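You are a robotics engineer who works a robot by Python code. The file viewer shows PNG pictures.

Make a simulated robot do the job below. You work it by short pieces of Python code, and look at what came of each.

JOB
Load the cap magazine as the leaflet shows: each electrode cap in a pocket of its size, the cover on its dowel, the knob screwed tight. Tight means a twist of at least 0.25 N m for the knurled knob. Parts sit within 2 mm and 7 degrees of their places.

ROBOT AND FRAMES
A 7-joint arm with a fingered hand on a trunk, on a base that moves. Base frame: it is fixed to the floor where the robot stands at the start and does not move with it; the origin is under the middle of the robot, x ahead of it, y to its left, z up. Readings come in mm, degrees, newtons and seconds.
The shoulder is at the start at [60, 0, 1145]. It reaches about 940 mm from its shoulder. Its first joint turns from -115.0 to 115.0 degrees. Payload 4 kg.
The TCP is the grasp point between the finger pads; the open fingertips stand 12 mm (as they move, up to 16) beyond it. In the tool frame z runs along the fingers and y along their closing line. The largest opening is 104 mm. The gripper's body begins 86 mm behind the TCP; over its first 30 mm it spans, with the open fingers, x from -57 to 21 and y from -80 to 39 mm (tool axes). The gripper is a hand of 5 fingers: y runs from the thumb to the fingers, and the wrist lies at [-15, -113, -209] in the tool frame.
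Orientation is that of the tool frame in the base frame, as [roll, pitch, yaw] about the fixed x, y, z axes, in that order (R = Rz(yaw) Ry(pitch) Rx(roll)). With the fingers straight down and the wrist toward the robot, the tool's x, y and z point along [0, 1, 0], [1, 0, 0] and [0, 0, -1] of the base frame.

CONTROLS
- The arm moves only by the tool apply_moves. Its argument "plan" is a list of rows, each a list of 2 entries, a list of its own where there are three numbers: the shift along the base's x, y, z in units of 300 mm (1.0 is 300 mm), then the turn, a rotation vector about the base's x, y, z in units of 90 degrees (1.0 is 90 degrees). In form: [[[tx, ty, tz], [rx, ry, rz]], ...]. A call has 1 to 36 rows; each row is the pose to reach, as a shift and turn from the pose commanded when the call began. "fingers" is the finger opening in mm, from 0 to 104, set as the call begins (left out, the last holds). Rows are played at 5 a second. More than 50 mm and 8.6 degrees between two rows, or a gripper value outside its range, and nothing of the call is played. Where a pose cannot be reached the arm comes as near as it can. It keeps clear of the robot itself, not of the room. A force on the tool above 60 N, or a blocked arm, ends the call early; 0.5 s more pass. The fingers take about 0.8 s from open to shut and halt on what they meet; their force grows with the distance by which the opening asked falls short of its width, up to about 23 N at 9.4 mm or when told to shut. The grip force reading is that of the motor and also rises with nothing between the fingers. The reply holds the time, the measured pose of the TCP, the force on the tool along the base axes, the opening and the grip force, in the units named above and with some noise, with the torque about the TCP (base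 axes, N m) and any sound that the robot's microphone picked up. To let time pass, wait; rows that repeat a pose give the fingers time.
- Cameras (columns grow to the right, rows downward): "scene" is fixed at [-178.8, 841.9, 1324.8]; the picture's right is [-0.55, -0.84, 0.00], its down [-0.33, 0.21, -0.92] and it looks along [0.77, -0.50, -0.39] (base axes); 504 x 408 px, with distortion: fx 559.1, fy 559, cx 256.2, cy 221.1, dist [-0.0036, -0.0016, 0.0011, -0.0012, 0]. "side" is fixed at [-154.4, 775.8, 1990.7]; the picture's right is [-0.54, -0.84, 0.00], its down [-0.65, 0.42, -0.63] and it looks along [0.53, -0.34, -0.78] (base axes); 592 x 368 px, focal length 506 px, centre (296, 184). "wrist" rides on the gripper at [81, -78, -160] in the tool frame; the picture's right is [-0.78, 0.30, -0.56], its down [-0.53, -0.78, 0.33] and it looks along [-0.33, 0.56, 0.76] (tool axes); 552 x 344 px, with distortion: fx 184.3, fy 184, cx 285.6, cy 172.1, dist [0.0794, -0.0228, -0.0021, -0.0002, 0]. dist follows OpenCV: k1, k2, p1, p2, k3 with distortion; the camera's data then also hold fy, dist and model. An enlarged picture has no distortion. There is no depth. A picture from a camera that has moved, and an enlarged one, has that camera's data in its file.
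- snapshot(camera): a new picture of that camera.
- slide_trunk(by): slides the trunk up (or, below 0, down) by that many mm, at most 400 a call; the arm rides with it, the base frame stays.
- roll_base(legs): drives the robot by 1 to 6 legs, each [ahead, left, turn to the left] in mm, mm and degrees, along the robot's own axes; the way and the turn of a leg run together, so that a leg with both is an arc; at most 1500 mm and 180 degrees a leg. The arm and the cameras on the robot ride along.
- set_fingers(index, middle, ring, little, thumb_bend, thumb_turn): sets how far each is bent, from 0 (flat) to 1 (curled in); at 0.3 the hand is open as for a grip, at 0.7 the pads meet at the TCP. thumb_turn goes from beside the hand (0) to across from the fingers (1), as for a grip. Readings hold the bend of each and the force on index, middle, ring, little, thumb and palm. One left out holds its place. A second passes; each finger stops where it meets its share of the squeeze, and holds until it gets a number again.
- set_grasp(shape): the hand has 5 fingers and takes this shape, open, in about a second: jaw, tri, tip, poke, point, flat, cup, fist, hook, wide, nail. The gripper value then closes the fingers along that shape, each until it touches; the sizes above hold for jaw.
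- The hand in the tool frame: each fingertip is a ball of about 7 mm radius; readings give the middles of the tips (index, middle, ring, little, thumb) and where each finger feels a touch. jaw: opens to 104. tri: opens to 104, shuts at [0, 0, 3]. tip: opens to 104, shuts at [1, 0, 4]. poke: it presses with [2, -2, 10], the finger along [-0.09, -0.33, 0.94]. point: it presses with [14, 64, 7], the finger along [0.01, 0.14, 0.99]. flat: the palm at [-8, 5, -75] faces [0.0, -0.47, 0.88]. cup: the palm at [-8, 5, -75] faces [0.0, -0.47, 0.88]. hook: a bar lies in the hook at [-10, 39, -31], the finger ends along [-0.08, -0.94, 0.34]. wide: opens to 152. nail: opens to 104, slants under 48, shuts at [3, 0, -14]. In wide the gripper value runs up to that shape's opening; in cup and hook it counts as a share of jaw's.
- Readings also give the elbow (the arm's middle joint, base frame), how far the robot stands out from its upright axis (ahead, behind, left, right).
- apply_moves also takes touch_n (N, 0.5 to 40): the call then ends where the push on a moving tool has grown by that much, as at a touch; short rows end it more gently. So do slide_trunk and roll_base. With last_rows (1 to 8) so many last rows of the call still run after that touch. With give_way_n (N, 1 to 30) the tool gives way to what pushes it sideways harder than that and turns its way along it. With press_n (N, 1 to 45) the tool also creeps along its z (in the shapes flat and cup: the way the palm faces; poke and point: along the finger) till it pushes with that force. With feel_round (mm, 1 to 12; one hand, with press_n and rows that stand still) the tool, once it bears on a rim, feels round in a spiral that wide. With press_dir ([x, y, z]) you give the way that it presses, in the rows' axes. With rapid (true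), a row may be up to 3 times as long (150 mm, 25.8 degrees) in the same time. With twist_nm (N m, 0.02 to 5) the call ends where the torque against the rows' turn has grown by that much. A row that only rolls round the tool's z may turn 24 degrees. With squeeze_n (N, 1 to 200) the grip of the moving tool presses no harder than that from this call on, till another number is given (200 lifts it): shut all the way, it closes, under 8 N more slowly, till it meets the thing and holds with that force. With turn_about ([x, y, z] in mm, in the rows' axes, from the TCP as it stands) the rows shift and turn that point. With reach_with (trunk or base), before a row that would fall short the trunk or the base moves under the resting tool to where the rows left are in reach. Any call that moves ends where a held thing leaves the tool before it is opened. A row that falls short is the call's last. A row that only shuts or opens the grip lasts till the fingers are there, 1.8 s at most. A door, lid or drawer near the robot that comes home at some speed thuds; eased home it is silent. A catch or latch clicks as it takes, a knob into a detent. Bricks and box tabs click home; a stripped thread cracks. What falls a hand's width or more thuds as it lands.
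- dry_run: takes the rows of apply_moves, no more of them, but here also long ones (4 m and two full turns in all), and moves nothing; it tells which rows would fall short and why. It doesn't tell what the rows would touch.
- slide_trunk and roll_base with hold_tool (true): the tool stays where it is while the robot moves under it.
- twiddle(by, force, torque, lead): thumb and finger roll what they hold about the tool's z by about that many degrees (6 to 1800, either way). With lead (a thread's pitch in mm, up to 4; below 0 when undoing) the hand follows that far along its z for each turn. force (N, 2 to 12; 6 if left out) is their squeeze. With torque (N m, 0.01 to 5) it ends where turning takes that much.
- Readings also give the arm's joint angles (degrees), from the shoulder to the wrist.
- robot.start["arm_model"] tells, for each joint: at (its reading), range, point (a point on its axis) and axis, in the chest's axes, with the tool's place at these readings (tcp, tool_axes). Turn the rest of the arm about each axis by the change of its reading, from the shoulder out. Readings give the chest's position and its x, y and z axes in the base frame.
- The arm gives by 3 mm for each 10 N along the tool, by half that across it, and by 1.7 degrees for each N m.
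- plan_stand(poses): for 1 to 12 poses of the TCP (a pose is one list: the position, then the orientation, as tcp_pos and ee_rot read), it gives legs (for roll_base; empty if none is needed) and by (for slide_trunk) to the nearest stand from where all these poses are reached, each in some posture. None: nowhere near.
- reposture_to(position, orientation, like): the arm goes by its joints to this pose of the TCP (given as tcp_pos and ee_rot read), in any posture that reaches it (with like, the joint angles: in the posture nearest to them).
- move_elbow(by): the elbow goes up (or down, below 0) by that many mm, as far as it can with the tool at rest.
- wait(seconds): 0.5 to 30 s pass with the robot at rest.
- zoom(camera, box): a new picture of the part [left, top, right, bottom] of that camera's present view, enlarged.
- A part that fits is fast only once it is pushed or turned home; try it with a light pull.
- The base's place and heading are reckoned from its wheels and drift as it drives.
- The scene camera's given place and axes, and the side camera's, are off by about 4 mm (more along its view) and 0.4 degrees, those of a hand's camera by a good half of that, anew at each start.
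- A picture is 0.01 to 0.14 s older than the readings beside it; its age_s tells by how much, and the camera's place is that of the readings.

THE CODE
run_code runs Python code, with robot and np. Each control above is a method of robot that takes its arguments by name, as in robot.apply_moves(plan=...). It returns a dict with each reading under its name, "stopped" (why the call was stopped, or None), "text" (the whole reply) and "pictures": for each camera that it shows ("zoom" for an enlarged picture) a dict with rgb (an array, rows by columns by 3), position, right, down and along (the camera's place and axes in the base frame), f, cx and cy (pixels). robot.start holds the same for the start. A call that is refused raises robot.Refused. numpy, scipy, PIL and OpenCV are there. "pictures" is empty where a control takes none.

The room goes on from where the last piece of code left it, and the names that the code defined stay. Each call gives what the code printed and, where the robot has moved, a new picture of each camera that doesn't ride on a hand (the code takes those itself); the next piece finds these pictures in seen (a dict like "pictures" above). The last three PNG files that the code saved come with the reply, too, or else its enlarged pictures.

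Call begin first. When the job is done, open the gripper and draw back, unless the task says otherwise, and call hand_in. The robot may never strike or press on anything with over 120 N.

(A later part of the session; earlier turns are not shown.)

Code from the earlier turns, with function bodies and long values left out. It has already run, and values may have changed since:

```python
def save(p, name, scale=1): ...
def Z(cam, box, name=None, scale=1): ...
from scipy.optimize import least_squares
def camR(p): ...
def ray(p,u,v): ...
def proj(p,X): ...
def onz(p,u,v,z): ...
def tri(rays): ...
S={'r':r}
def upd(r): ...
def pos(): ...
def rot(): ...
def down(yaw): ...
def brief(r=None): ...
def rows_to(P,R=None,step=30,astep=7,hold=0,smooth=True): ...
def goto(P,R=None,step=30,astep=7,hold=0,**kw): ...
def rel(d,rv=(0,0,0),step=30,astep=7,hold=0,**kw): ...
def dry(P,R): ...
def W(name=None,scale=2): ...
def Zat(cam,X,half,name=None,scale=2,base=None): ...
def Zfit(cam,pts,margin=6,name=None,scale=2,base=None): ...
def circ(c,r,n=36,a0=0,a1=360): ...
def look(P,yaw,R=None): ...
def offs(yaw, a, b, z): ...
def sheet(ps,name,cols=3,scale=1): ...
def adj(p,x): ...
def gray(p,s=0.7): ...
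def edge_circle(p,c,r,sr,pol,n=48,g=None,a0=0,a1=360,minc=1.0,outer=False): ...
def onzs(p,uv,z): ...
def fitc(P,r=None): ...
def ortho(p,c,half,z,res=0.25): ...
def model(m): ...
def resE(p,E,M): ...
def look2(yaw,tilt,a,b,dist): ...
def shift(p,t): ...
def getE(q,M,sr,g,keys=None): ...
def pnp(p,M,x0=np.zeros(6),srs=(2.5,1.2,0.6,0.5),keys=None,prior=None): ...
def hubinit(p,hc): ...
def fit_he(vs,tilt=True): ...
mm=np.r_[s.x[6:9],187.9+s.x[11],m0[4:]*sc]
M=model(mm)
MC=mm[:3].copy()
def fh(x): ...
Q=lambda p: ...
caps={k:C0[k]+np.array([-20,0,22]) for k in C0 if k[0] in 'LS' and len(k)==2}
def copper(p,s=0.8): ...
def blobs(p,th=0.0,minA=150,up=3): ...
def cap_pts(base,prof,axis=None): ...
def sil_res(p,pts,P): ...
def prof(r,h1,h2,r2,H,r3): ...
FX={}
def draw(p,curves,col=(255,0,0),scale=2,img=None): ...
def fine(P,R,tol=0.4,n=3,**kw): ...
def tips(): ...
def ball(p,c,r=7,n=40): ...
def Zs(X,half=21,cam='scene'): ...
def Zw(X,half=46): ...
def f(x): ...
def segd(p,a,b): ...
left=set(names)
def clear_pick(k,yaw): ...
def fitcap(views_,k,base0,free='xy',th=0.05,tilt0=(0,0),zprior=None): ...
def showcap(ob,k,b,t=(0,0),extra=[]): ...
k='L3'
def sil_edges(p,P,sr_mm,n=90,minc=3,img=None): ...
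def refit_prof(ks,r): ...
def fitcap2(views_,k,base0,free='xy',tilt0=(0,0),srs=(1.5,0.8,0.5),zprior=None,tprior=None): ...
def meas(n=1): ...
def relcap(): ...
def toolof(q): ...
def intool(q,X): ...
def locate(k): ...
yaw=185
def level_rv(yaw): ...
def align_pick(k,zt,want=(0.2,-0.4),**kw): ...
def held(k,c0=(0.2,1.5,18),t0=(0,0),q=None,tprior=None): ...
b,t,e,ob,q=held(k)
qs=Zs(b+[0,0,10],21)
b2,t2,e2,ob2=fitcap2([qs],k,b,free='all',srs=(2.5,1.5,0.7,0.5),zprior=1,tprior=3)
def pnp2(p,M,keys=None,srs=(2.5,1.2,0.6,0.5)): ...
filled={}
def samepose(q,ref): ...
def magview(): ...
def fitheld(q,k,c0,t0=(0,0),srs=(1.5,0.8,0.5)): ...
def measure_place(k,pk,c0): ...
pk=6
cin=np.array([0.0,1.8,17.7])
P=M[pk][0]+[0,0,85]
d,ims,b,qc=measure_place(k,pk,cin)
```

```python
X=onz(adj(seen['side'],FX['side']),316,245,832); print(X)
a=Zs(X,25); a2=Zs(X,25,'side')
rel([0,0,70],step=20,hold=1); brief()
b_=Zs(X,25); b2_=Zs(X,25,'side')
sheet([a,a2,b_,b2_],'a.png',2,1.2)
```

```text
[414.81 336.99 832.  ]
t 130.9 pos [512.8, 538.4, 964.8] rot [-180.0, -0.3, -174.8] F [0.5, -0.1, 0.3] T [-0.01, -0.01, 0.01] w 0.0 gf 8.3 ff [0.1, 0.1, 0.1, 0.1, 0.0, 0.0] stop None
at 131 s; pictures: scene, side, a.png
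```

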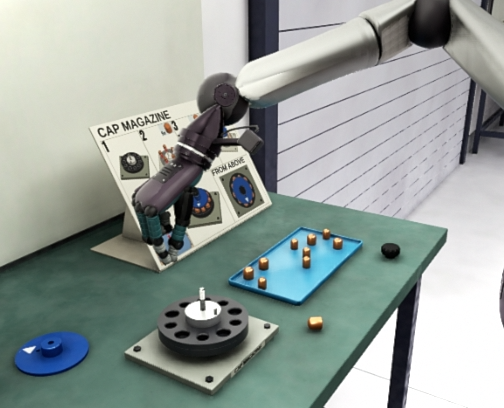

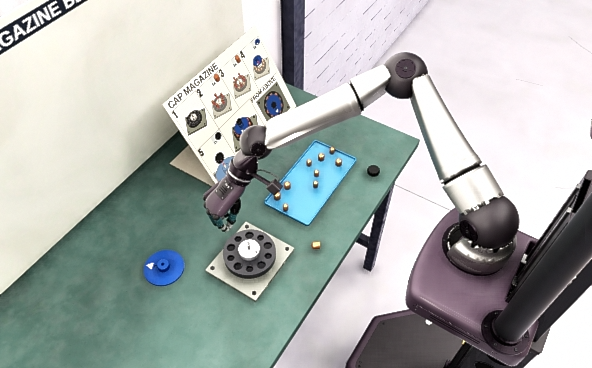

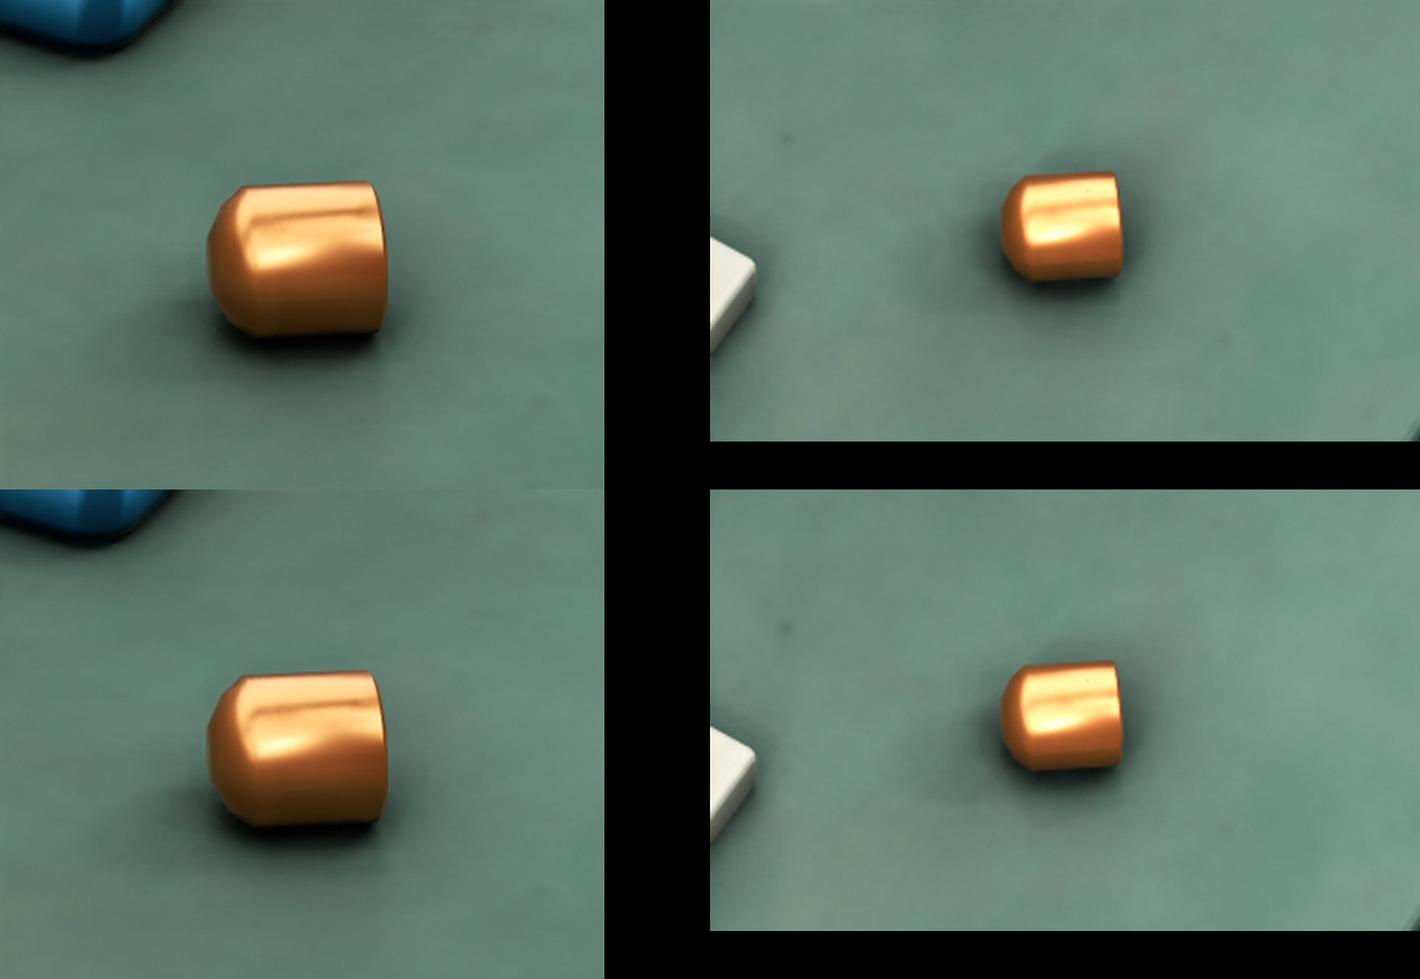

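```python
class Stop(Exception): pass
def chk(r):
    if r['stopped']: raise Stop(r['stopped'])
    return r
left.discard('L3'); lying=np.array([414.8,337,832.])
goto([560,330,990],down(140),fingers=30)
r=upd(robot.reposture_to(position=[600,230,960],orientation=[180,0,100],like=[20,35,10,110,-10,5,10])); print(r['joint angles'])
def approach(k,yaw,op,want=(0.3,1.2),zt=18):
    chk(goto(caps[k]+[0,0,48],down(yaw),hold=2,fingers=op)); upd(robot.wait(seconds=0.5))
    d,ob,b=align_pick(k,31,want); chk(rel([d[0],d[1],0],level_rv(yaw),hold=1)); chk(rel([0,0,d[2]],step=6,hold=2,touch_n=3))
    d,ob,b=align_pick(k,zt,want); chk(rel(d,step=4,hold=2,touch_n=3))
    for i in range(3):
        d,ob,b=align_pick(k,zt,want)
        if np.linalg.norm(d[:2])<0.6 and abs(d[2])<0.8: break
        chk(rel(d,hold=2,touch_n=3))
    return ob,b
k='L4'; yaw=90
ob,b=approach(k,yaw,31); brief(); print(S['r']['fingertips'])
def watch(k,c):
    q=Zw(pos()+rot().apply([0,0,8])); P,R_=toolof(q); b0=P+R_.apply(c)
    b,t,e,ob=fitcap2([q],k,b0,free='xy',srs=(2,1)); b1=intool(q,b)
    b,t,e,ob=fitcap2([q],k,b,free='all',srs=(1,0.6,0.5),zprior=0.02)
    r=S['r']; print(r['time_s'],'xy',b1,'5dof',intool(q,b),R_.inv().apply([t[0],t[1],0])[:2],round(e,3),'w',r['grip_width'],r['finger forces'][0],r['fingertips'][0],r['fingertips'][4],r.get('touch'))
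    return b1,q
r=rel([0,0,0],hold=5,fingers=0,squeeze_n=3); c,q=watch(k,[0.3,1.2,18])
chk(rel([0,0,2.5],hold=1))
for i in range(8):
    upd(robot.wait(seconds=1.0)); c,q=watch(k,c)
    if abs(c[0])>2: break
save(q,'a.png',1.5)
```

```text
[13.1, 28.8, -0.4, 114.6, -14.5, -0.3, 14.7]
cap in tool [ 0.78 -0.9  48.97] err 0.048 move [ -2.1    0.44 -17.97]
cap in tool [ 0.68  2.74 30.41] err 0.043 move [  1.58   0.45 -12.41]
cap in tool [ 0.38  0.5  16.99] err 0.054 move [-0.7   0.08  1.01]
cap in tool [-1.24  1.68 18.83] err 0.086 move [ 0.48 -1.53 -0.84]
cap in tool [ 0.84  0.82 17.09] err 0.059 move [-0.38  0.53  0.91]
t 143.3 pos [662.8, 144.9, 842.7] rot [179.8, -0.3, 90.0] F [0.2, -1.2, 0.2] T [0.03, 0.04, 0.01] w 30.6 gf 0.1 ff [0.1, 0.0, 0.0, 0.0, 0.1, 0.1] stop None
[[-0.3, 22.4, 4.2], [-8.7, -2.9, -47.3], [-25.2, -7.4, -54.9], [-36.0, -7.5, -61.7], [0.3, -23.4, 2.8]]
145.2 xy [ 1.1  -1.15 18.  ] 5dof [ 0.88 -0.99 18.  ] [-1.16 -1.67] 0.05 w 14.7 3.4 [0.0, 14.1, 4.3] [-0.5, -16.4, 2.7] [[1.0, 9.6, 4.0], None, None, None, [-0.9, -10.6, 3.5]]
146.8 xy [ 0.99 -1.13 18.  ] 5dof [ 0.65 -0.97 18.  ] [-1.38 -2.44] 0.048 w 14.6 3.3 [0.0, 14.1, 4.3] [-0.5, -16.4, 2.7] [[1.0, 8.9, 3.7], None, None, None, [-1.5, -9.8, 2.9]]
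147.8 xy [ 1.65 -1.21 18.  ] 5dof [ 1.39 -0.98 18.  ] [-1.61 -1.86] 0.049 w 14.6 3.2 [0.0, 14.1, 4.3] [1.2, -15.8, 3.1] [[1.4, 9.5, 4.0], None, None, None, [0.2, -9.4, 2.9]]
148.8 xy [ 1.47 -1.09 18.  ] 5dof [ 1.18 -0.73 18.  ] [-2.53 -2.32] 0.048 w 13.8 3.6 [0.0, 14.1, 4.3] [1.2, -15.8, 3.1] [[0.7, 8.8, 3.8], None, None, None, [0.3, -9.7, 2.5]]
149.8 xy [ 1.46 -1.07 18.  ] 5dof [ 1.18 -0.71 18.  ] [-2.64 -2.33] 0.044 w 13.8 3.5 [0.0, 14.1, 4.3] [1.2, -15.8, 3.1] [[0.9, 9.2, 4.0], None, None, None, [-0.8, -9.6, 3.0]]
150.8 xy [ 1.   -1.85 18.  ] 5dof [ 0.58 -1.65 18.  ] [-2.08 -3.27] 0.057 w 11.5 3.3 [1.4, 14.3, 5.0] [-1.0, -16.8, 2.8] [[0.8, 8.6, 5.1], None, None, None, [-0.8, -11.6, 2.8]]
151.8 xy [ 1.53 -1.68 18.  ] 5dof [ 1.11 -1.7  18.  ] [-0.24 -2.68] 0.051 w 13.3 3.8 [1.4, 14.3, 5.0] [-0.4, -15.8, 3.7] [[0.6, 9.2, 4.1], None, None, None, [0.2, -9.8, 3.3]]
152.8 xy [ 1.52 -1.68 18.  ] 5dof [ 1.11 -1.68 18.  ] [-0.31 -2.69] 0.05 w 13.3 3.6 [1.4, 14.3, 5.0] [-0.4, -15.8, 3.7] [[1.3, 8.5, 4.2], None, None, None, [0.7, -10.7, 3.6]]
153.8 xy [ 1.49 -1.63 18.  ] 5dof [ 1.09 -1.64 18.  ] [-0.17 -2.58] 0.044 w 13.3 3.7 [1.4, 14.3, 5.0] [-0.4, -15.8, 3.7] [[0.1, 9.3, 3.4], None, None, None, [-0.4, -9.5, 2.5]]
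at 154 s; pictures: scene, side, a.png
```

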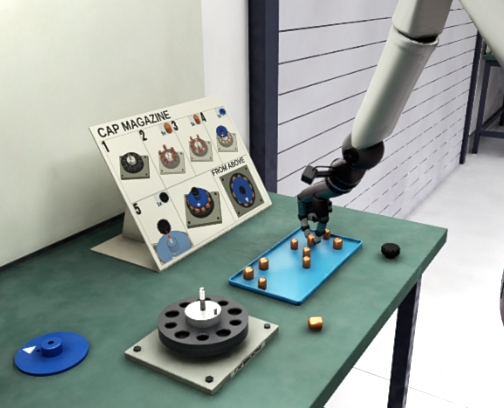

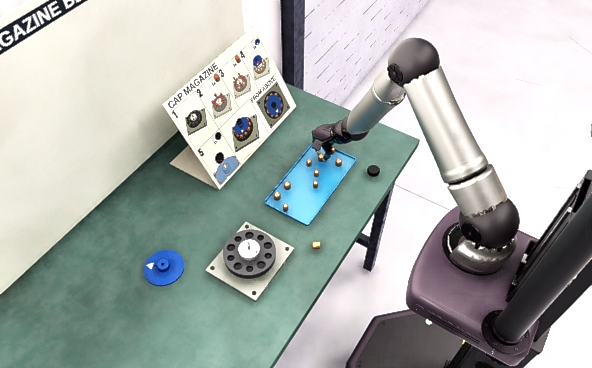

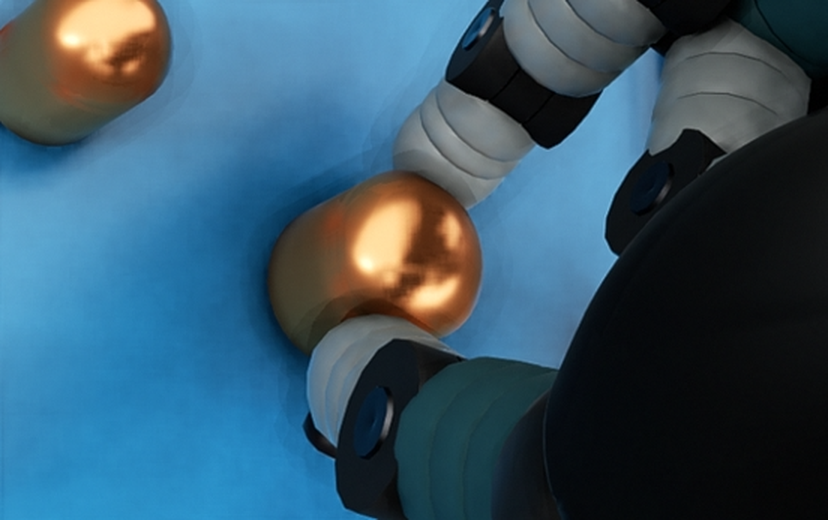

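```python
def shake(ax,amp=8,n=2):
    d=rot().apply(ax)*amp; d[2]=0
    rows=[[list(d*s_/300),[0,0,0]] for s_ in [1,0,-1,0]*n+[0,0]]
    return chk(upd(robot.apply_moves(plan=rows)))
for ax in ([0,1,0],[0,1,0],[1,0,0]):
    shake(ax,8 if ax[1] else 6); c,q=watch(k,c)
    if abs(c[0])>2.5: break
else:
    print('fixed opening')
    r=rel([0,0,0],hold=3,fingers=16,squeeze_n=5); c,q=watch(k,c)
    for i in range(6):
        upd(robot.wait(seconds=1.0)); c,q=watch(k,c)
        if abs(c[0])>2.5: break
print(S['r']['text'])
```

```text
155.9 xy [ 1.5  -1.64 18.  ] 5dof [ 1.07 -1.65 18.  ] [-0.12 -2.7 ] 0.046 w 13.3 3.7 [1.4, 14.3, 5.0] [-0.4, -15.8, 3.7] [[0.9, 8.6, 4.2], None, None, None, [-0.3, -10.3, 3.3]]
158.0 xy [ 1.51 -1.72 18.  ] 5dof [ 1.05 -1.67 18.  ] [-0.4  -2.99] 0.047 w 13.3 3.7 [1.4, 14.3, 5.0] [-0.4, -15.8, 3.7] [[1.1, 9.0, 3.9], None, None, None, [0.1, -9.7, 3.2]]
160.1 xy [ 1.53 -1.7  18.  ] 5dof [ 1.06 -1.71 18.  ] [-0.1  -2.97] 0.057 w 13.3 3.7 [1.4, 14.3, 5.0] [-0.4, -15.8, 3.7] [[0.2, 8.9, 4.0], None, None, None, [0.3, -9.6, 3.4]]
fixed opening
161.1 xy [ 2.01 -2.54 18.  ] 5dof [ 1.65 -2.15 18.  ] [-4.16 -3.97] 0.054 w 14.7 0.1 [0.2, 15.2, 4.4] [0.2, -18.0, 2.6] None
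162.1 xy [ 2.   -2.58 18.  ] 5dof [ 1.65 -2.12 18.  ] [-4.25 -3.93] 0.049 w 14.7 0.2 [0.2, 15.2, 4.4] [0.2, -18.0, 2.6] None
163.1 xy [ 2.01 -2.57 18.  ] 5dof [ 1.65 -2.12 18.  ] [-4.23 -3.99] 0.056 w 14.7 0.2 [0.2, 15.2, 4.4] [0.2, -18.0, 2.6] None
164.1 xy [ 2.   -2.57 18.  ] 5dof [ 1.64 -2.12 18.  ] [-4.22 -3.97] 0.054 w 14.7 0.3 [0.2, 15.2, 4.4] [0.2, -18.0, 2.6] None
165.1 xy [ 2.01 -2.52 18.  ] 5dof [ 1.65 -2.14 18.  ] [-4.01 -3.91] 0.055 w 14.7 0.3 [0.2, 15.2, 4.4] [0.2, -18.0, 2.6] None
166.1 xy [ 2.   -2.53 18.  ] 5dof [ 1.65 -2.14 18.  ] [-4.06 -3.89] 0.056 w 14.7 0.1 [0.2, 15.2, 4.4] [0.2, -18.0, 2.6] None
167.1 xy [ 2.   -2.54 18.  ] 5dof [ 1.65 -2.14 18.  ] [-4.05 -3.91] 0.052 w 14.7 0.1 [0.2, 15.2, 4.4] [0.2, -18.0, 2.6] None
time_s: 167.1
tcp_pos: [663.0, 145.3, 844.4]
ee_rot: [179.8, -0.3, 90.0]
contact_force: [0.8, 0.5, 0.1]
mean force: [0.08, -0.27, -0.48]
torque: [0.02, 0.0, 0.01]
grip_width: 14.7
gripper_force: 0.1
shape: tip
bend: [0.62, 0.97, 0.99, 1.0, 0.63, 1.0]
finger forces: [0.1, 0.0, 0.1, 0.0, 0.2, 0.0]
fingertips: [[0.2, 15.2, 4.4], [-8.3, -3.0, -53.0], [-24.7, -5.9, -60.5], [-36.3, -7.1, -67.3], [0.2, -18.0, 2.6]]
joint angles: [20.5, 50.5, -3.8, 102.6, -12.3, -10.6, 14.6]
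elbow: [389.2, 140.0, 1367.0]
trunk travel left (down, up): [-724.0, 266.0]
robot x, y, heading: [60.4, 105.1, 23.5]
stands out: [608.0, 276.0, 276.0, 276.0]
chest position: [65.3, 106.0, 1144.2]
chest axes: [[0.9178, 0.397, -0.0017], [-0.397, 0.9178, 0.0], [0.0016, 0.0006, 1.0]]
at 167 s; pictures: scene, side, 422_zoom.png, 425_zoom.png, 428_zoom.png
```

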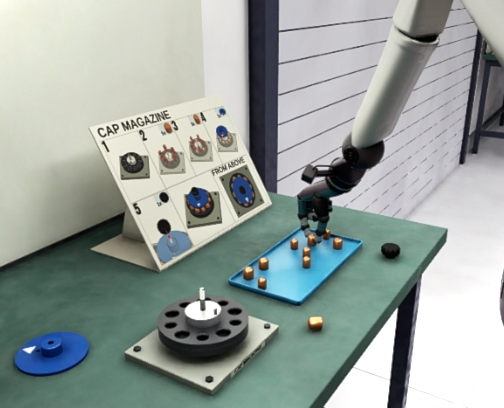

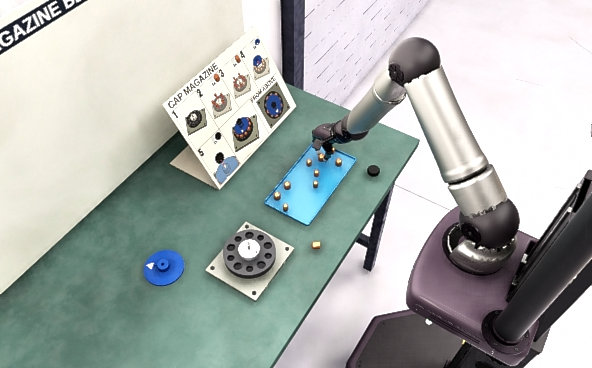

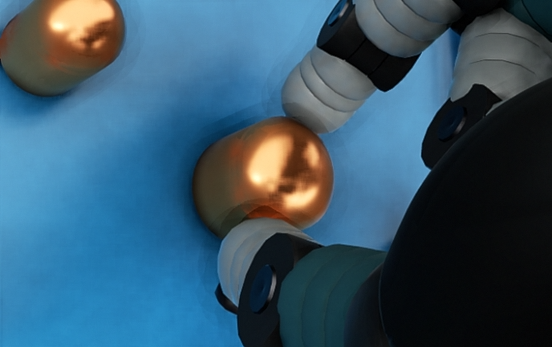

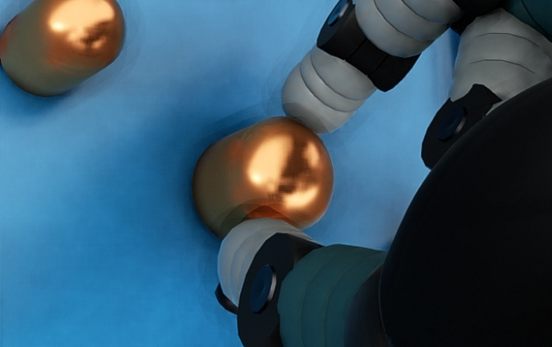

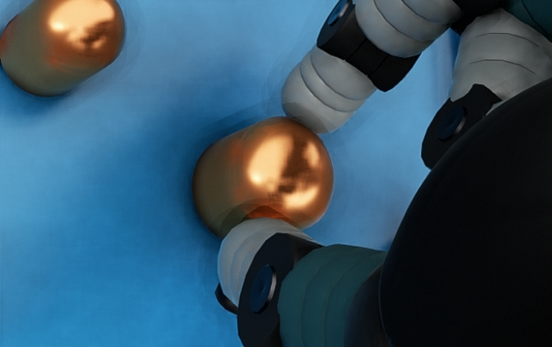

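```python
rel([0,0,0],hold=2,fingers=30); chk(rel([0,0,60],step=15,hold=1))
r=upd(robot.set_grasp(shape='tri')); print(r['fingertips'])
for w_ in (40,32,24,16,10,32):
    r=rel([0,0,0],hold=3,fingers=w_); print(w_,r['grip_width'],r['fingertips'])
b,e,ob,q=locate(k); print(b,caps[k]); caps[k][:2]=b[:2]
sheet([Zs(pos()+[0,0,15],35),Zw(pos(),55),Zs(pos()+[0,0,15],35,'side')],'a.png',3,1.1)
```

```text
[[7.3, 58.7, 3.7], [-9.0, 52.1, 4.3], [-25.3, -6.9, -54.8], [-35.6, -7.6, -61.5], [0.5, -58.9, 2.5]]
40 40.8 [[8.8, 26.7, 4.4], [-8.5, 26.6, 4.2], [-24.1, -8.2, -55.3], [-36.8, -7.5, -60.2], [0.0, -28.1, 3.0]]
32 32.2 [[8.7, 23.3, 4.0], [-9.2, 23.2, 3.4], [-24.7, -6.9, -55.0], [-36.7, -7.8, -62.1], [0.2, -23.6, 2.4]]
24 24.1 [[9.6, 18.9, 3.8], [-8.8, 18.9, 3.6], [-24.7, -6.9, -55.0], [-36.7, -7.8, -62.1], [0.7, -19.6, 2.5]]
16 15.4 [[9.1, 15.1, 3.1], [-9.4, 14.6, 3.5], [-24.7, -6.9, -55.0], [-35.2, -8.9, -61.8], [0.5, -15.7, 3.7]]
10 11.9 [[9.0, 12.4, 3.0], [-8.8, 12.0, 3.4], [-25.2, -7.2, -55.3], [-35.2, -8.9, -61.8], [-0.3, -13.0, 2.8]]
32 33.0 [[9.4, 23.4, 3.2], [-9.3, 23.3, 3.7], [-25.2, -7.2, -55.3], [-35.2, -8.9, -61.8], [-0.1, -23.7, 2.6]]
[663.12 146.24 822.7 ] [663.1  145.05 824.6 ]
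at 181 s; pictures: scene, side, a.png
```

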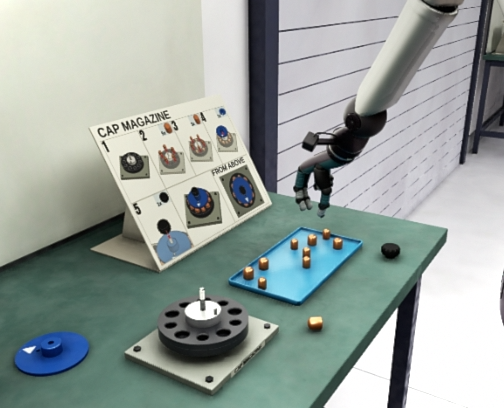

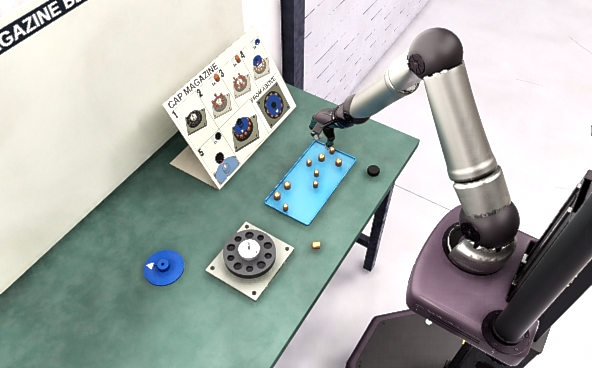

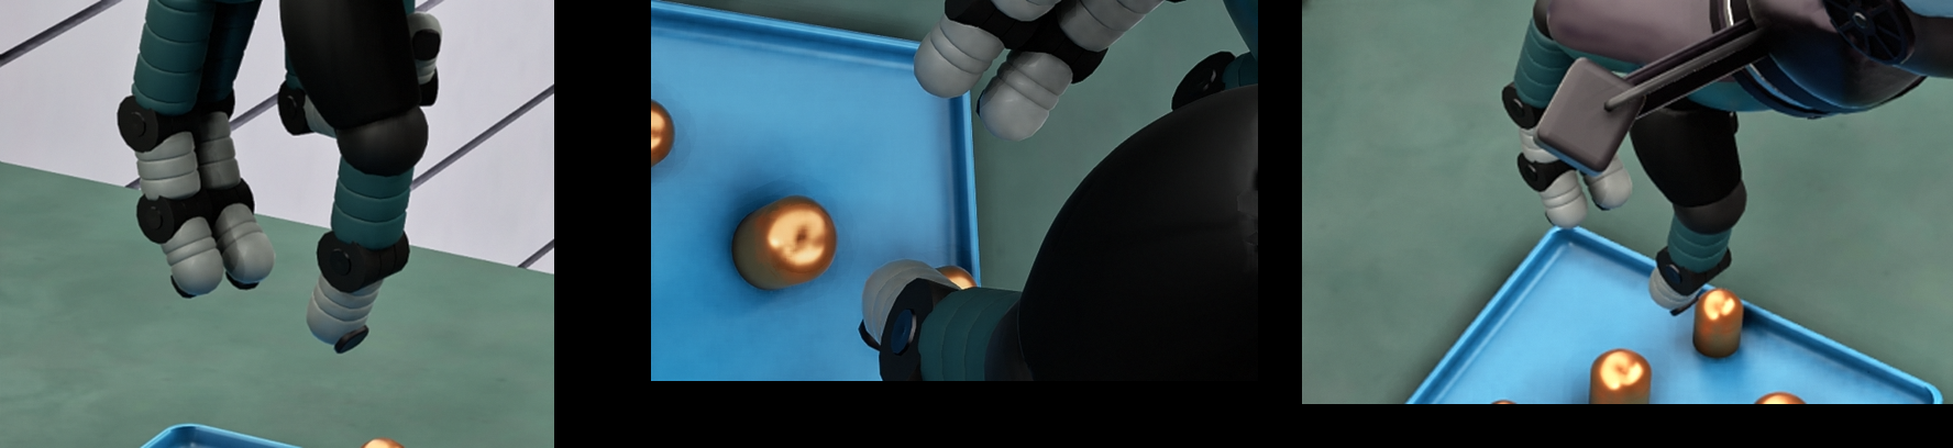

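```python
ob,b=approach(k,yaw,27,want=(0.1,1.5)); brief(); print(S['r']['fingertips'])
r=rel([0,0,0],hold=5,fingers=0,squeeze_n=4); c,q=watch(k,[0.1,1.5,18]); print(r['finger forces'])
chk(rel([0,0,2.5],hold=1))
for i in range(4):
    upd(robot.wait(seconds=1.0)); c,q=watch(k,c)
for ax in ([0,1,0],[1,0,0]):
    shake(ax,6); c,q=watch(k,c)
print(S['r']['finger forces'],S['r']['fingertips'])
sheet([q,Zs(pos(),25)],'a.png',2,1.5)
```

```text
cap in tool [-0.94 -1.   48.65] err 0.038 move [ -2.53  -1.1  -17.64]
cap in tool [ 0.95  1.39 31.91] err 0.062 move [ -0.13   0.8  -13.91]
cap in tool [-0.76  0.34 16.91] err 0.065 move [-1.16 -0.85  1.09]
cap in tool [ 0.85  2.05 18.19] err 0.083 move [ 0.55  0.75 -0.2 ]
cap in tool [ 0.55  1.16 17.44] err 0.078 move [-0.34  0.45  0.55]
t 187.7 pos [661.6, 146.1, 843.7] rot [-179.9, 0.2, 89.9] F [-0.3, 1.2, -0.3] T [-0.02, -0.02, 0.01] w 27.3 gf 0.0 ff [0.0, 0.0, 0.1, 0.0, 0.0, 0.0] stop None
[[9.7, 20.6, 4.5], [-9.0, 21.0, 3.8], [-24.4, -6.7, -55.3], [-36.2, -7.9, -62.1], [0.0, -21.4, 2.6]]
189.5 xy [ 0.67  0.04 18.  ] 5dof [ 0.57  0.16 18.  ] [-0.59 -1.05] 0.052 w 10.8 2.3 [9.2, 13.5, 3.5] [0.5, -15.3, 3.6] [[6.6, 9.0, 3.7], [-6.2, 6.7, 4.0], None, None, [0.1, -8.5, 3.0]]
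[2.3, 2.6, 0.0, 0.0, 5.1, 0.0]
191.1 xy [ 0.6  -0.07 18.  ] 5dof [ 0.47  0.2  18.  ] [-2.03 -0.65] 0.058 w 10.8 2.3 [9.2, 13.5, 3.5] [0.5, -15.3, 3.6] [[6.6, 8.7, 3.8], [-5.6, 6.9, 4.7], None, None, [0.7, -9.7, 2.4]]
192.1 xy [ 0.59 -0.09 18.  ] 5dof [ 0.48  0.17 18.  ] [-1.8  -0.62] 0.049 w 10.8 2.4 [9.2, 13.5, 3.5] [0.5, -15.3, 3.6] [[7.0, 8.4, 3.5], [-5.6, 6.8, 4.0], None, None, [0.5, -9.2, 2.9]]
193.1 xy [ 0.6  -0.08 18.  ] 5dof [ 0.48  0.13 18.  ] [-1.59 -0.64] 0.055 w 10.8 2.3 [9.2, 13.5, 3.5] [0.5, -15.3, 3.6] [[7.7, 7.9, 4.1], [-5.4, 6.5, 3.8], None, None, [-0.1, -9.2, 3.5]]
194.1 xy [ 0.6  -0.08 18.  ] 5dof [ 0.48  0.12 18.  ] [-1.56 -0.64] 0.057 w 10.8 2.3 [9.2, 13.5, 3.5] [0.5, -15.3, 3.6] [[7.1, 7.8, 4.1], [-6.1, 6.4, 3.8], None, None, [-0.4, -8.3, 2.4]]
196.3 xy [ 0.57 -0.09 18.  ] 5dof [ 0.48  0.16 18.  ] [-1.69 -0.58] 0.051 w 10.8 2.2 [9.2, 13.5, 3.5] [0.5, -15.3, 3.6] [[7.4, 8.0, 4.9], [-5.9, 6.6, 3.8], None, None, [0.3, -8.0, 2.7]]
198.3 xy [ 0.6  -0.08 18.  ] 5dof [ 0.48  0.12 18.  ] [-1.5  -0.68] 0.051 w 10.8 2.3 [9.2, 13.5, 3.5] [0.5, -15.3, 3.6] [[6.8, 7.8, 4.1], [-5.9, 6.9, 4.5], None, None, [-0.2, -9.3, 3.0]]
[2.3, 2.6, 0.0, 0.1, 5.0, 0.1] [[9.2, 13.5, 3.5], [-9.3, 12.0, 4.3], [-24.8, -7.0, -62.0], [-35.4, -7.0, -67.4], [0.5, -15.3, 3.6]]
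at 198 s; pictures: scene, side, a.png
```

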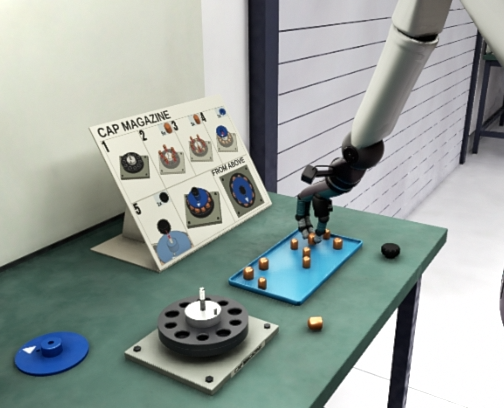

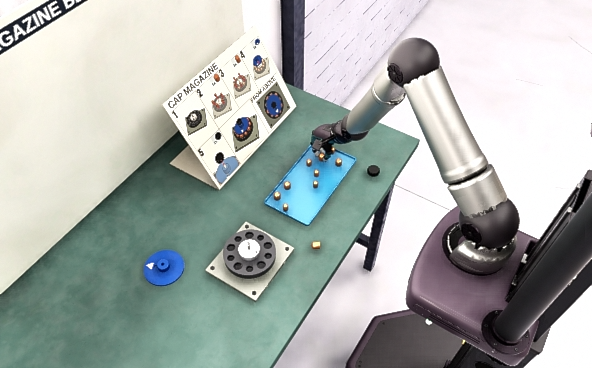

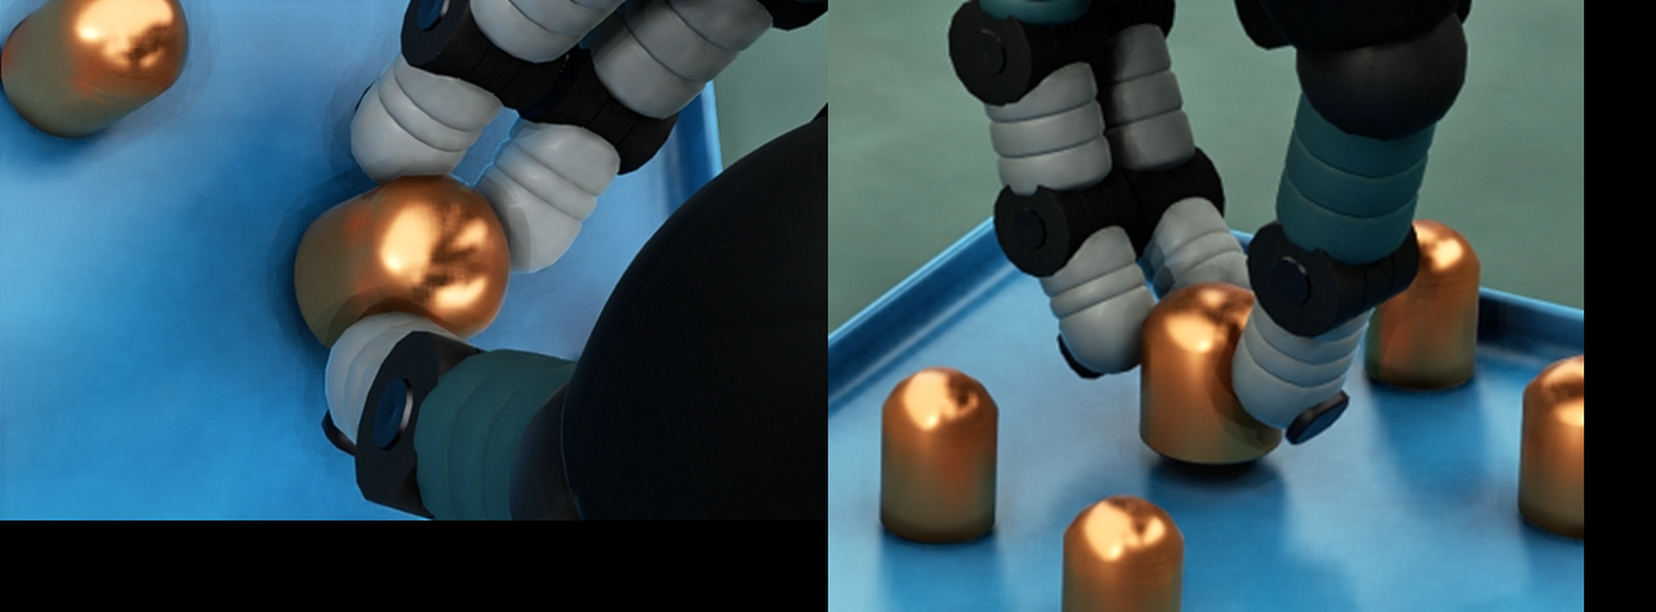

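```python
def handballs(shape,y):
    ch=[]
    if shape=='tri':
        for x in (9.2,-9.2): ch.append([(x,y,3.8,6.6),(x,y+8,-14,8.5),(x*0.9,y+16,-36,9)]); ch.append([(x,y+5,9,2),(x,y+8.5,3,2.5)])
    else:
        ch.append([(0,y,4,6.6),(1,y+8,-14,8.5),(3,y+16,-36,9)]); ch.append([(0,y+5,9,2),(0,y+8.5,3,2.5)]); ch.append([(-11,33,-33,9),(-10,6,-26,9),(-9,-4,-50,7)])
    ch.append([(0,-y-1,2.8,7.4),(0,-y-12,-18,9.5),(0,-y-16,-42,12)]); ch.append([(0,-y-5,9,2),(0,-y-10,3,2.5)])
    ch.append([(-27,35,-38,9),(-26,8,-32,9),(-25,-7,-58,7)]); ch.append([(-42,33,-52,8.5),(-39,10,-44,8.5),(-36,-7,-63,7)])
    return np.concatenate([np.linspace(c[i],c[i+1],8) for c in ch for i in range(len(c)-1)])
DOW=np.r_[MC[:2]+22*np.array([np.cos(np.radians(204)),np.sin(np.radians(204))]),MC[2]+14]
def cyl_d(P,c,r,top):
    dr=np.linalg.norm(P[:,:2]-c[:2],axis=1)-r; dz=P[:,2]-top
    return np.where((dr>0)&(dz>0),np.hypot(dr,dz),np.maximum(dr,dz))-P[:,3]
def cap_d(P,c,r,basez):
    return np.minimum.reduce([cyl_d(P,c,r,basez+17),cyl_d(P,c,r*0.76,basez+20.3),cyl_d(P,c,r*0.4,basez+22.4)])
def clear_place(pk,yaw,shape,y,occ=(),h=12,cy=0):
    B=handballs(shape,y); B[:,1]-=cy; P=np.c_[M[pk][0]+[0,0,h]+down(yaw).apply(B[:,:3]),B[:,3]]
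    o=dict(hub=cyl_d(P,MC,27,MC[2]+14).min(),stud=cyl_d(P,MC,4,MC[2]+54).min(),dow=cyl_d(P,DOW,2.5,MC[2]+24).min())
    for j in occ: o[j]=cap_d(P,M[j][0],10 if j%2==0 else 8,MC[2]-9).min()
    j=min(o,key=o.get); return round(float(o[j]),1),j
for pk in (0,2,4,6,8):
    print(pk,round((mm[3]+36*pk)%360),[(y_,clear_place(pk,y_,'tri',17.5,[j for j in (0,2,4,6,8) if j!=pk])[0]) for y_ in range(20,221,10)])
for shape,y in (('tri',14.5),('tip',16.5)):
    print(shape,[(ph,)+clear_place(3,114+ph,shape,y,[0,2,4,6,8],h=13) for ph in range(-180,180,10)])
```

```text
0 186 [(20, 6.4), (30, 2.7), (40, -0.6), (50, -3.3), (60, -6.3), (70, -6.2), (80, -6.5), (90, -5.0), (100, -6.2), (110, -6.3), (120, -6.4), (130, -6.0), (140, -4.9), (150, -1.4), (160, -2.8), (170, -2.5), (180, -0.1), (190, 4.7), (200, 9.9), (210, 11.2), (220, 7.5)]
2 258 [(20, -0.9), (30, 2.2), (40, 5.8), (50, 9.6), (60, 13.4), (70, 14.1), (80, 10.6), (90, 7.2), (100, 3.5), (110, -0.0), (120, -2.9), (130, -4.8), (140, -5.9), (150, -6.6), (160, -5.4), (170, -3.9), (180, -6.0), (190, -6.5), (200, -5.3), (210, -5.8), (220, -1.9)]
4 330 [(20, 1.6), (30, -1.4), (40, -3.8), (50, -5.6), (60, -6.5), (70, -5.6), (80, -3.8), (90, -1.4), (100, 1.5), (110, 5.1), (120, 8.9), (130, 12.6), (140, 14.8), (150, 11.3), (160, 7.9), (170, 4.2), (180, 0.6), (190, -2.4), (200, -4.5), (210, -5.6), (220, -6.6)]
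6 42 [(20, -3.1), (30, -1.8), (40, 1.7), (50, 6.8), (60, 11.9), (70, 9.7), (80, 5.9), (90, 2.3), (100, -0.8), (110, -3.3), (120, -5.2), (130, -6.5), (140, -5.9), (150, -4.2), (160, -1.9), (170, 0.9), (180, 4.3), (190, 8.1), (200, 11.9), (210, 15.4), (220, 12.0)]
8 114 [(20, -4.5), (30, -4.9), (40, -6.5), (50, -6.2), (60, -6.5), (70, -3.8), (80, -1.8), (90, -3.0), (100, -2.1), (110, 0.7), (120, 5.8), (130, 10.9), (140, 10.5), (150, 6.7), (160, 3.0), (170, -0.3), (180, -2.9), (190, -4.8), (200, -6.3), (210, -6.2), (220, -4.5)]
tri [(-180, -3.5, 2), (-170, -3.6, 2), (-160, -3.3, 4), (-150, -2.1, 4), (-140, 0.5, 4), (-130, 2.7, 4), (-120, 0.8, 'hub'), (-110, -1.0, 'hub'), (-100, -2.8, 'hub'), (-90, -3.5, 'hub'), (-80, -2.8, 'hub'), (-70, -1.1, 'hub'), (-60, 0.8, 'hub'), (-50, 2.7, 2), (-40, 0.6, 2), (-30, -2.1, 2), (-20, -3.3, 2), (-10, -3.6, 4), (0, -3.5, 4), (10, -2.1, 4), (20, -0.2, 4), (30, -2.8, 4), (40, -3.7, 4), (50, -3.1, 4), (60, -3.3, 'hub'), (70, -3.7, 'hub'), (80, -2.8, 'hub'), (90, -0.5, 'hub'), (100, -2.7, 'hub'), (110, -3.7, 'hub'), (120, -4.0, 'stud'), (130, -6.4, 'stud'), (140, -3.7, 2), (150, -2.9, 2), (160, -2.1, 'stud'), (170, -2.0, 2)]
tip [(-180, -1.6, 4), (-170, -3.8, 4), (-160, -4.5, 4), (-150, -2.9, 4), (-140, -0.7, 4), (-130, 1.6, 4), (-120, -0.4, 'hub'), (-110, -2.6, 'hub'), (-100, -4.6, 'hub'), (-90, -5.5, 'hub'), (-80, -4.7, 'hub'), (-70, -2.7, 'hub'), (-60, -0.5, 'hub'), (-50, 1.7, 2), (-40, -0.6, 2), (-30, -2.9, 2), (-20, -4.5, 2), (-10, -3.8, 2), (0, -1.7, 2), (10, -3.2, 4), (20, -3.8, 4), (30, -2.8, 4), (40, 0.3, 4), (50, 2.7, 4), (60, 0.5, 'hub'), (70, -1.5, 'hub'), (80, -3.2, 'hub'), (90, -4.0, 'hub'), (100, -3.3, 'hub'), (110, -1.2, 'hub'), (120, -4.0, 'stud'), (130, -6.4, 'stud'), (140, -1.2, 'stud'), (150, -2.7, 2), (160, -3.8, 2), (170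, -3.2, 2)]
at 198 s; pictures: none, as the robot has not moved
```

```python
def ease(P,R=None,vmax=18,amax=4.5,hold=2,**kw):
    d=np.array(P,float)-pos(); rv=np.zeros(3) if R is None else (R*rot().inv()).as_rotvec(degrees=True)
    n=int(np.clip(max(np.ceil(np.linalg.norm(d)/vmax*1.5),np.ceil(np.linalg.norm(rv)/amax*1.5),2),2,36-hold))
    u=(1-np.cos(np.pi*np.arange(1,n+1)/n))/2
    if np.linalg.norm(rv)*np.diff(np.r_[0,u]).max()>8.4 or np.linalg.norm(d)*np.diff(np.r_[0,u]).max()>45: u=np.arange(1,n+1)/n
    rows=[[list(d*s_/300),list(rv*s_/90)] for s_ in list(u)+[1]*hold]
    t=robot.dry_run(plan=rows)['text']
    if not t.startswith('every'): raise Stop(t)
    return chk(upd(robot.apply_moves(plan=rows,**kw)))
def holding():
    f_=S['r']['finger forces']
    if f_[4]<1: raise Stop('no grip '+str(f_))
k='L4'; pk=2; yaw=75; cin=np.array([0.5,0,17.6])
chk(rel([0,0,40],step=8,hold=1)); holding()
ease([M[pk][0][0]+20,M[pk][0][1]-60,905],down(yaw)); holding()
ease(M[pk][0]+[0,0,17.6+14],down(yaw)); upd(robot.wait(seconds=0.5)); brief(); print(S['r']['joint angles'])
d,ims,b,qc=measure_place(k,pk,cin); sheet(ims,'a.png',2,0.8); save(Zs(b+[0,0,10],30),'b.png',1.5)
```

```text
t 207.9 pos [469.2, 455.5, 900.7] rot [179.8, -0.4, 75.0] F [0.0, -0.7, -0.4] T [0.02, -0.01, 0.01] w 8.9 gf 2.9 ff [2.5, 2.4, 0.0, 0.0, 4.5, 0.0] stop None
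[-75.4, 61.1, -58.5, 107.5, 31.8, 23.0, 50.8]
pnp [-0.38 -0.31 -0.15  0.01  0.11 -0.02] inl 373 / 403 | cap in tool [ 0.67 -0.72 17.6 ] e 0.067 tilt [-2.73 -1.58] b2-b [ 0.2  -0.26 -0.  ] | pocket-cap [ -0.99  -1.16 -15.13]
at 208 s; pictures: scene, side, a.png, b.png
```

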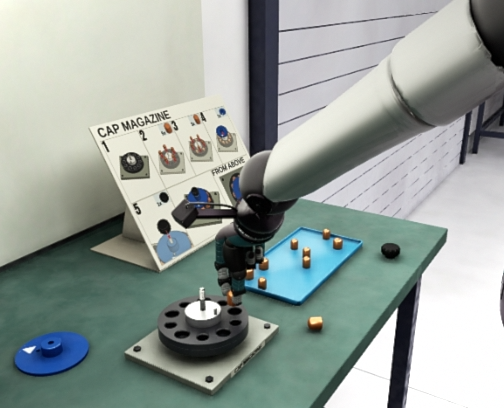

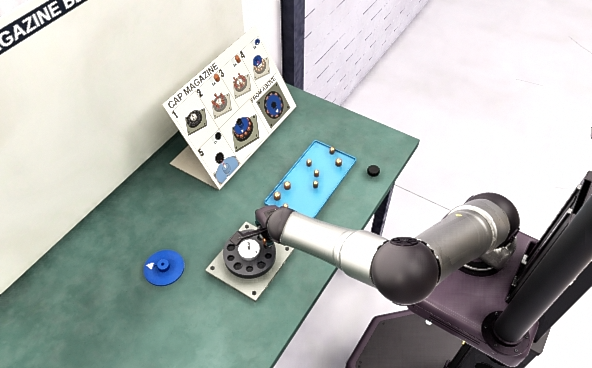

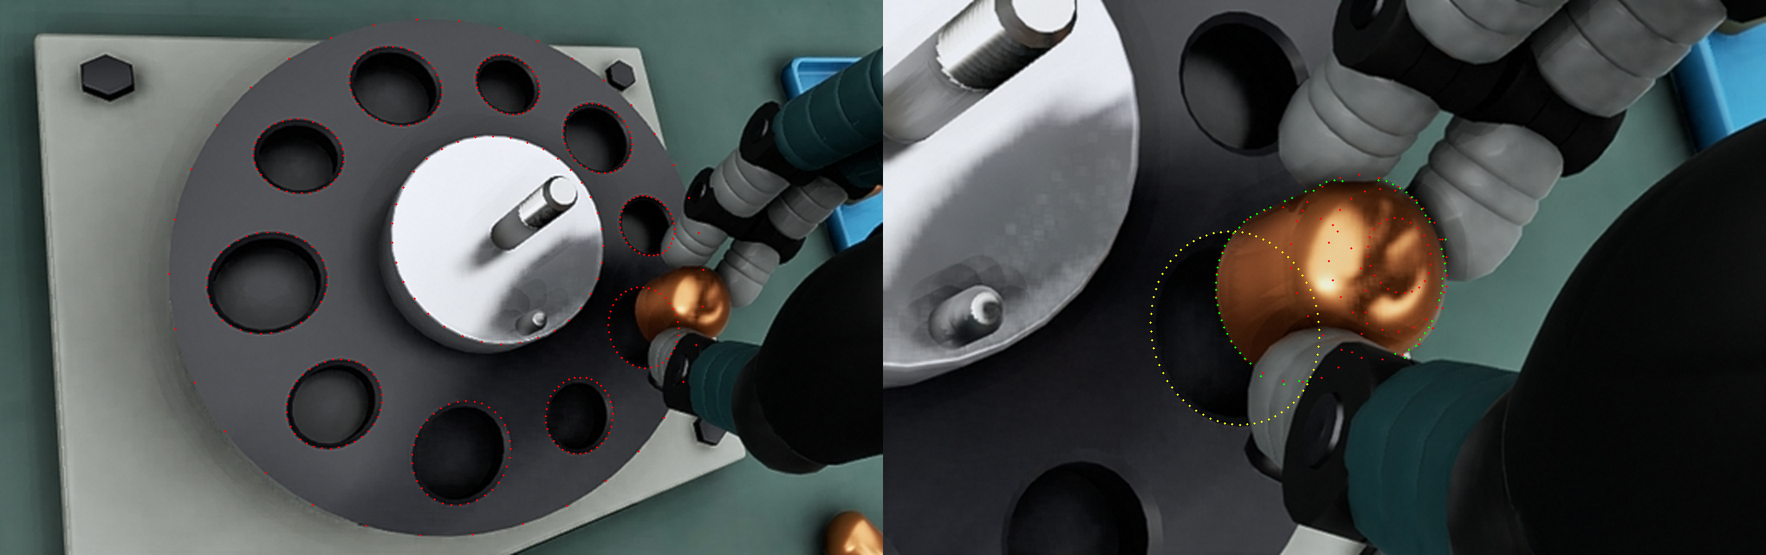

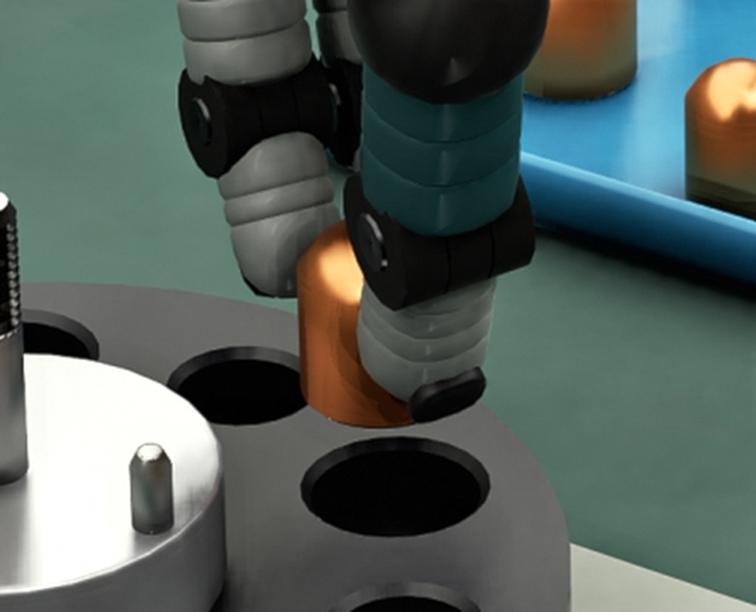

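```python
def servo_place(k,pk,cin,h=3.0,tol=0.45,n=5,d=None):
    for i in range(n):
        if d is None: d,ims,b,qc=measure_place(k,pk,cin)
        else: ims=None
        if np.linalg.norm(d[:2])<tol and abs(d[2]+h)<1.6 and ims: return d,ims,b
        assert np.linalg.norm(d[:2])<8
        g_=1.0 if np.linalg.norm(d[:2])>1.2 else 0.75
        dz=d[2]+h
        if abs(dz)<1.2: dz=0
        if dz<-6: dz+=2.0
        chk(rel([d[0]*g_,d[1]*g_,dz],step=4,hold=2,touch_n=2.5)); d=None
    d,ims,b,qc=measure_place(k,pk,cin); return d,ims,b
d,ims,b=servo_place(k,pk,cin,d=d)
if np.linalg.norm(d[:2])<0.8:
    r=rel([0,0,d[2]-5.5],step=1.5,hold=2,touch_n=2.5); brief()
    d,ims2,b,qc=measure_place(k,pk,cin); ims=[ims[1],ims2[1]]
sheet(ims,'a.png',2,0.8); save(Zs(b+[0,0,10],25),'b.png',1.5)
```

```text
pnp [-1.36  1.67  1.07  0.05  0.14  0.01] inl 369 / 397 | cap in tool [ 0.67 -0.69 17.6 ] e 0.063 tilt [-2.54 -1.82] b2-b [ 0.22 -0.26  0.  ] | pocket-cap [ 0.01  0.23 -5.08]
pnp [-0.64 -0.22  1.06  0.07  0.07  0.03] inl 367 / 396 | cap in tool [ 0.65 -0.66 17.6 ] e 0.079 tilt [-2.5  -1.41] b2-b [ 0.14 -0.27  0.  ] | pocket-cap [ 0.19  0.01 -2.64]
STOP stopped in row 8: the force on the tool changed by as much as was asked; the commanded pose now lies on the row's line, as far along as the tool got
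t 211.9 pos [467.3, 455.7, 880.3] rot [179.8, -0.4, 75.0] F [-1.2, -0.3, -0.1] T [0.0, -0.02, 0.03] w 9.2 gf 3.4 ff [2.4, 2.4, 0.1, 0.0, 5.0, 0.0] stop stopped in row 8: the force on the tool changed by as much as was asked; the commanded pose now lies on the row's line, as far along as the tool got
pnp [-1.53  0.58  0.24  0.   -0.03  0.06] inl 365 / 386 | cap in tool [-0.45 -0.86 17.59] e 0.192 tilt [ 0.02 -1.27] b2-b [ 0.25 -0.06 -0.  ] | pocket-cap [0.4  0.93 4.77]
at 212 s; pictures: scene, side, a.png, b.png
```

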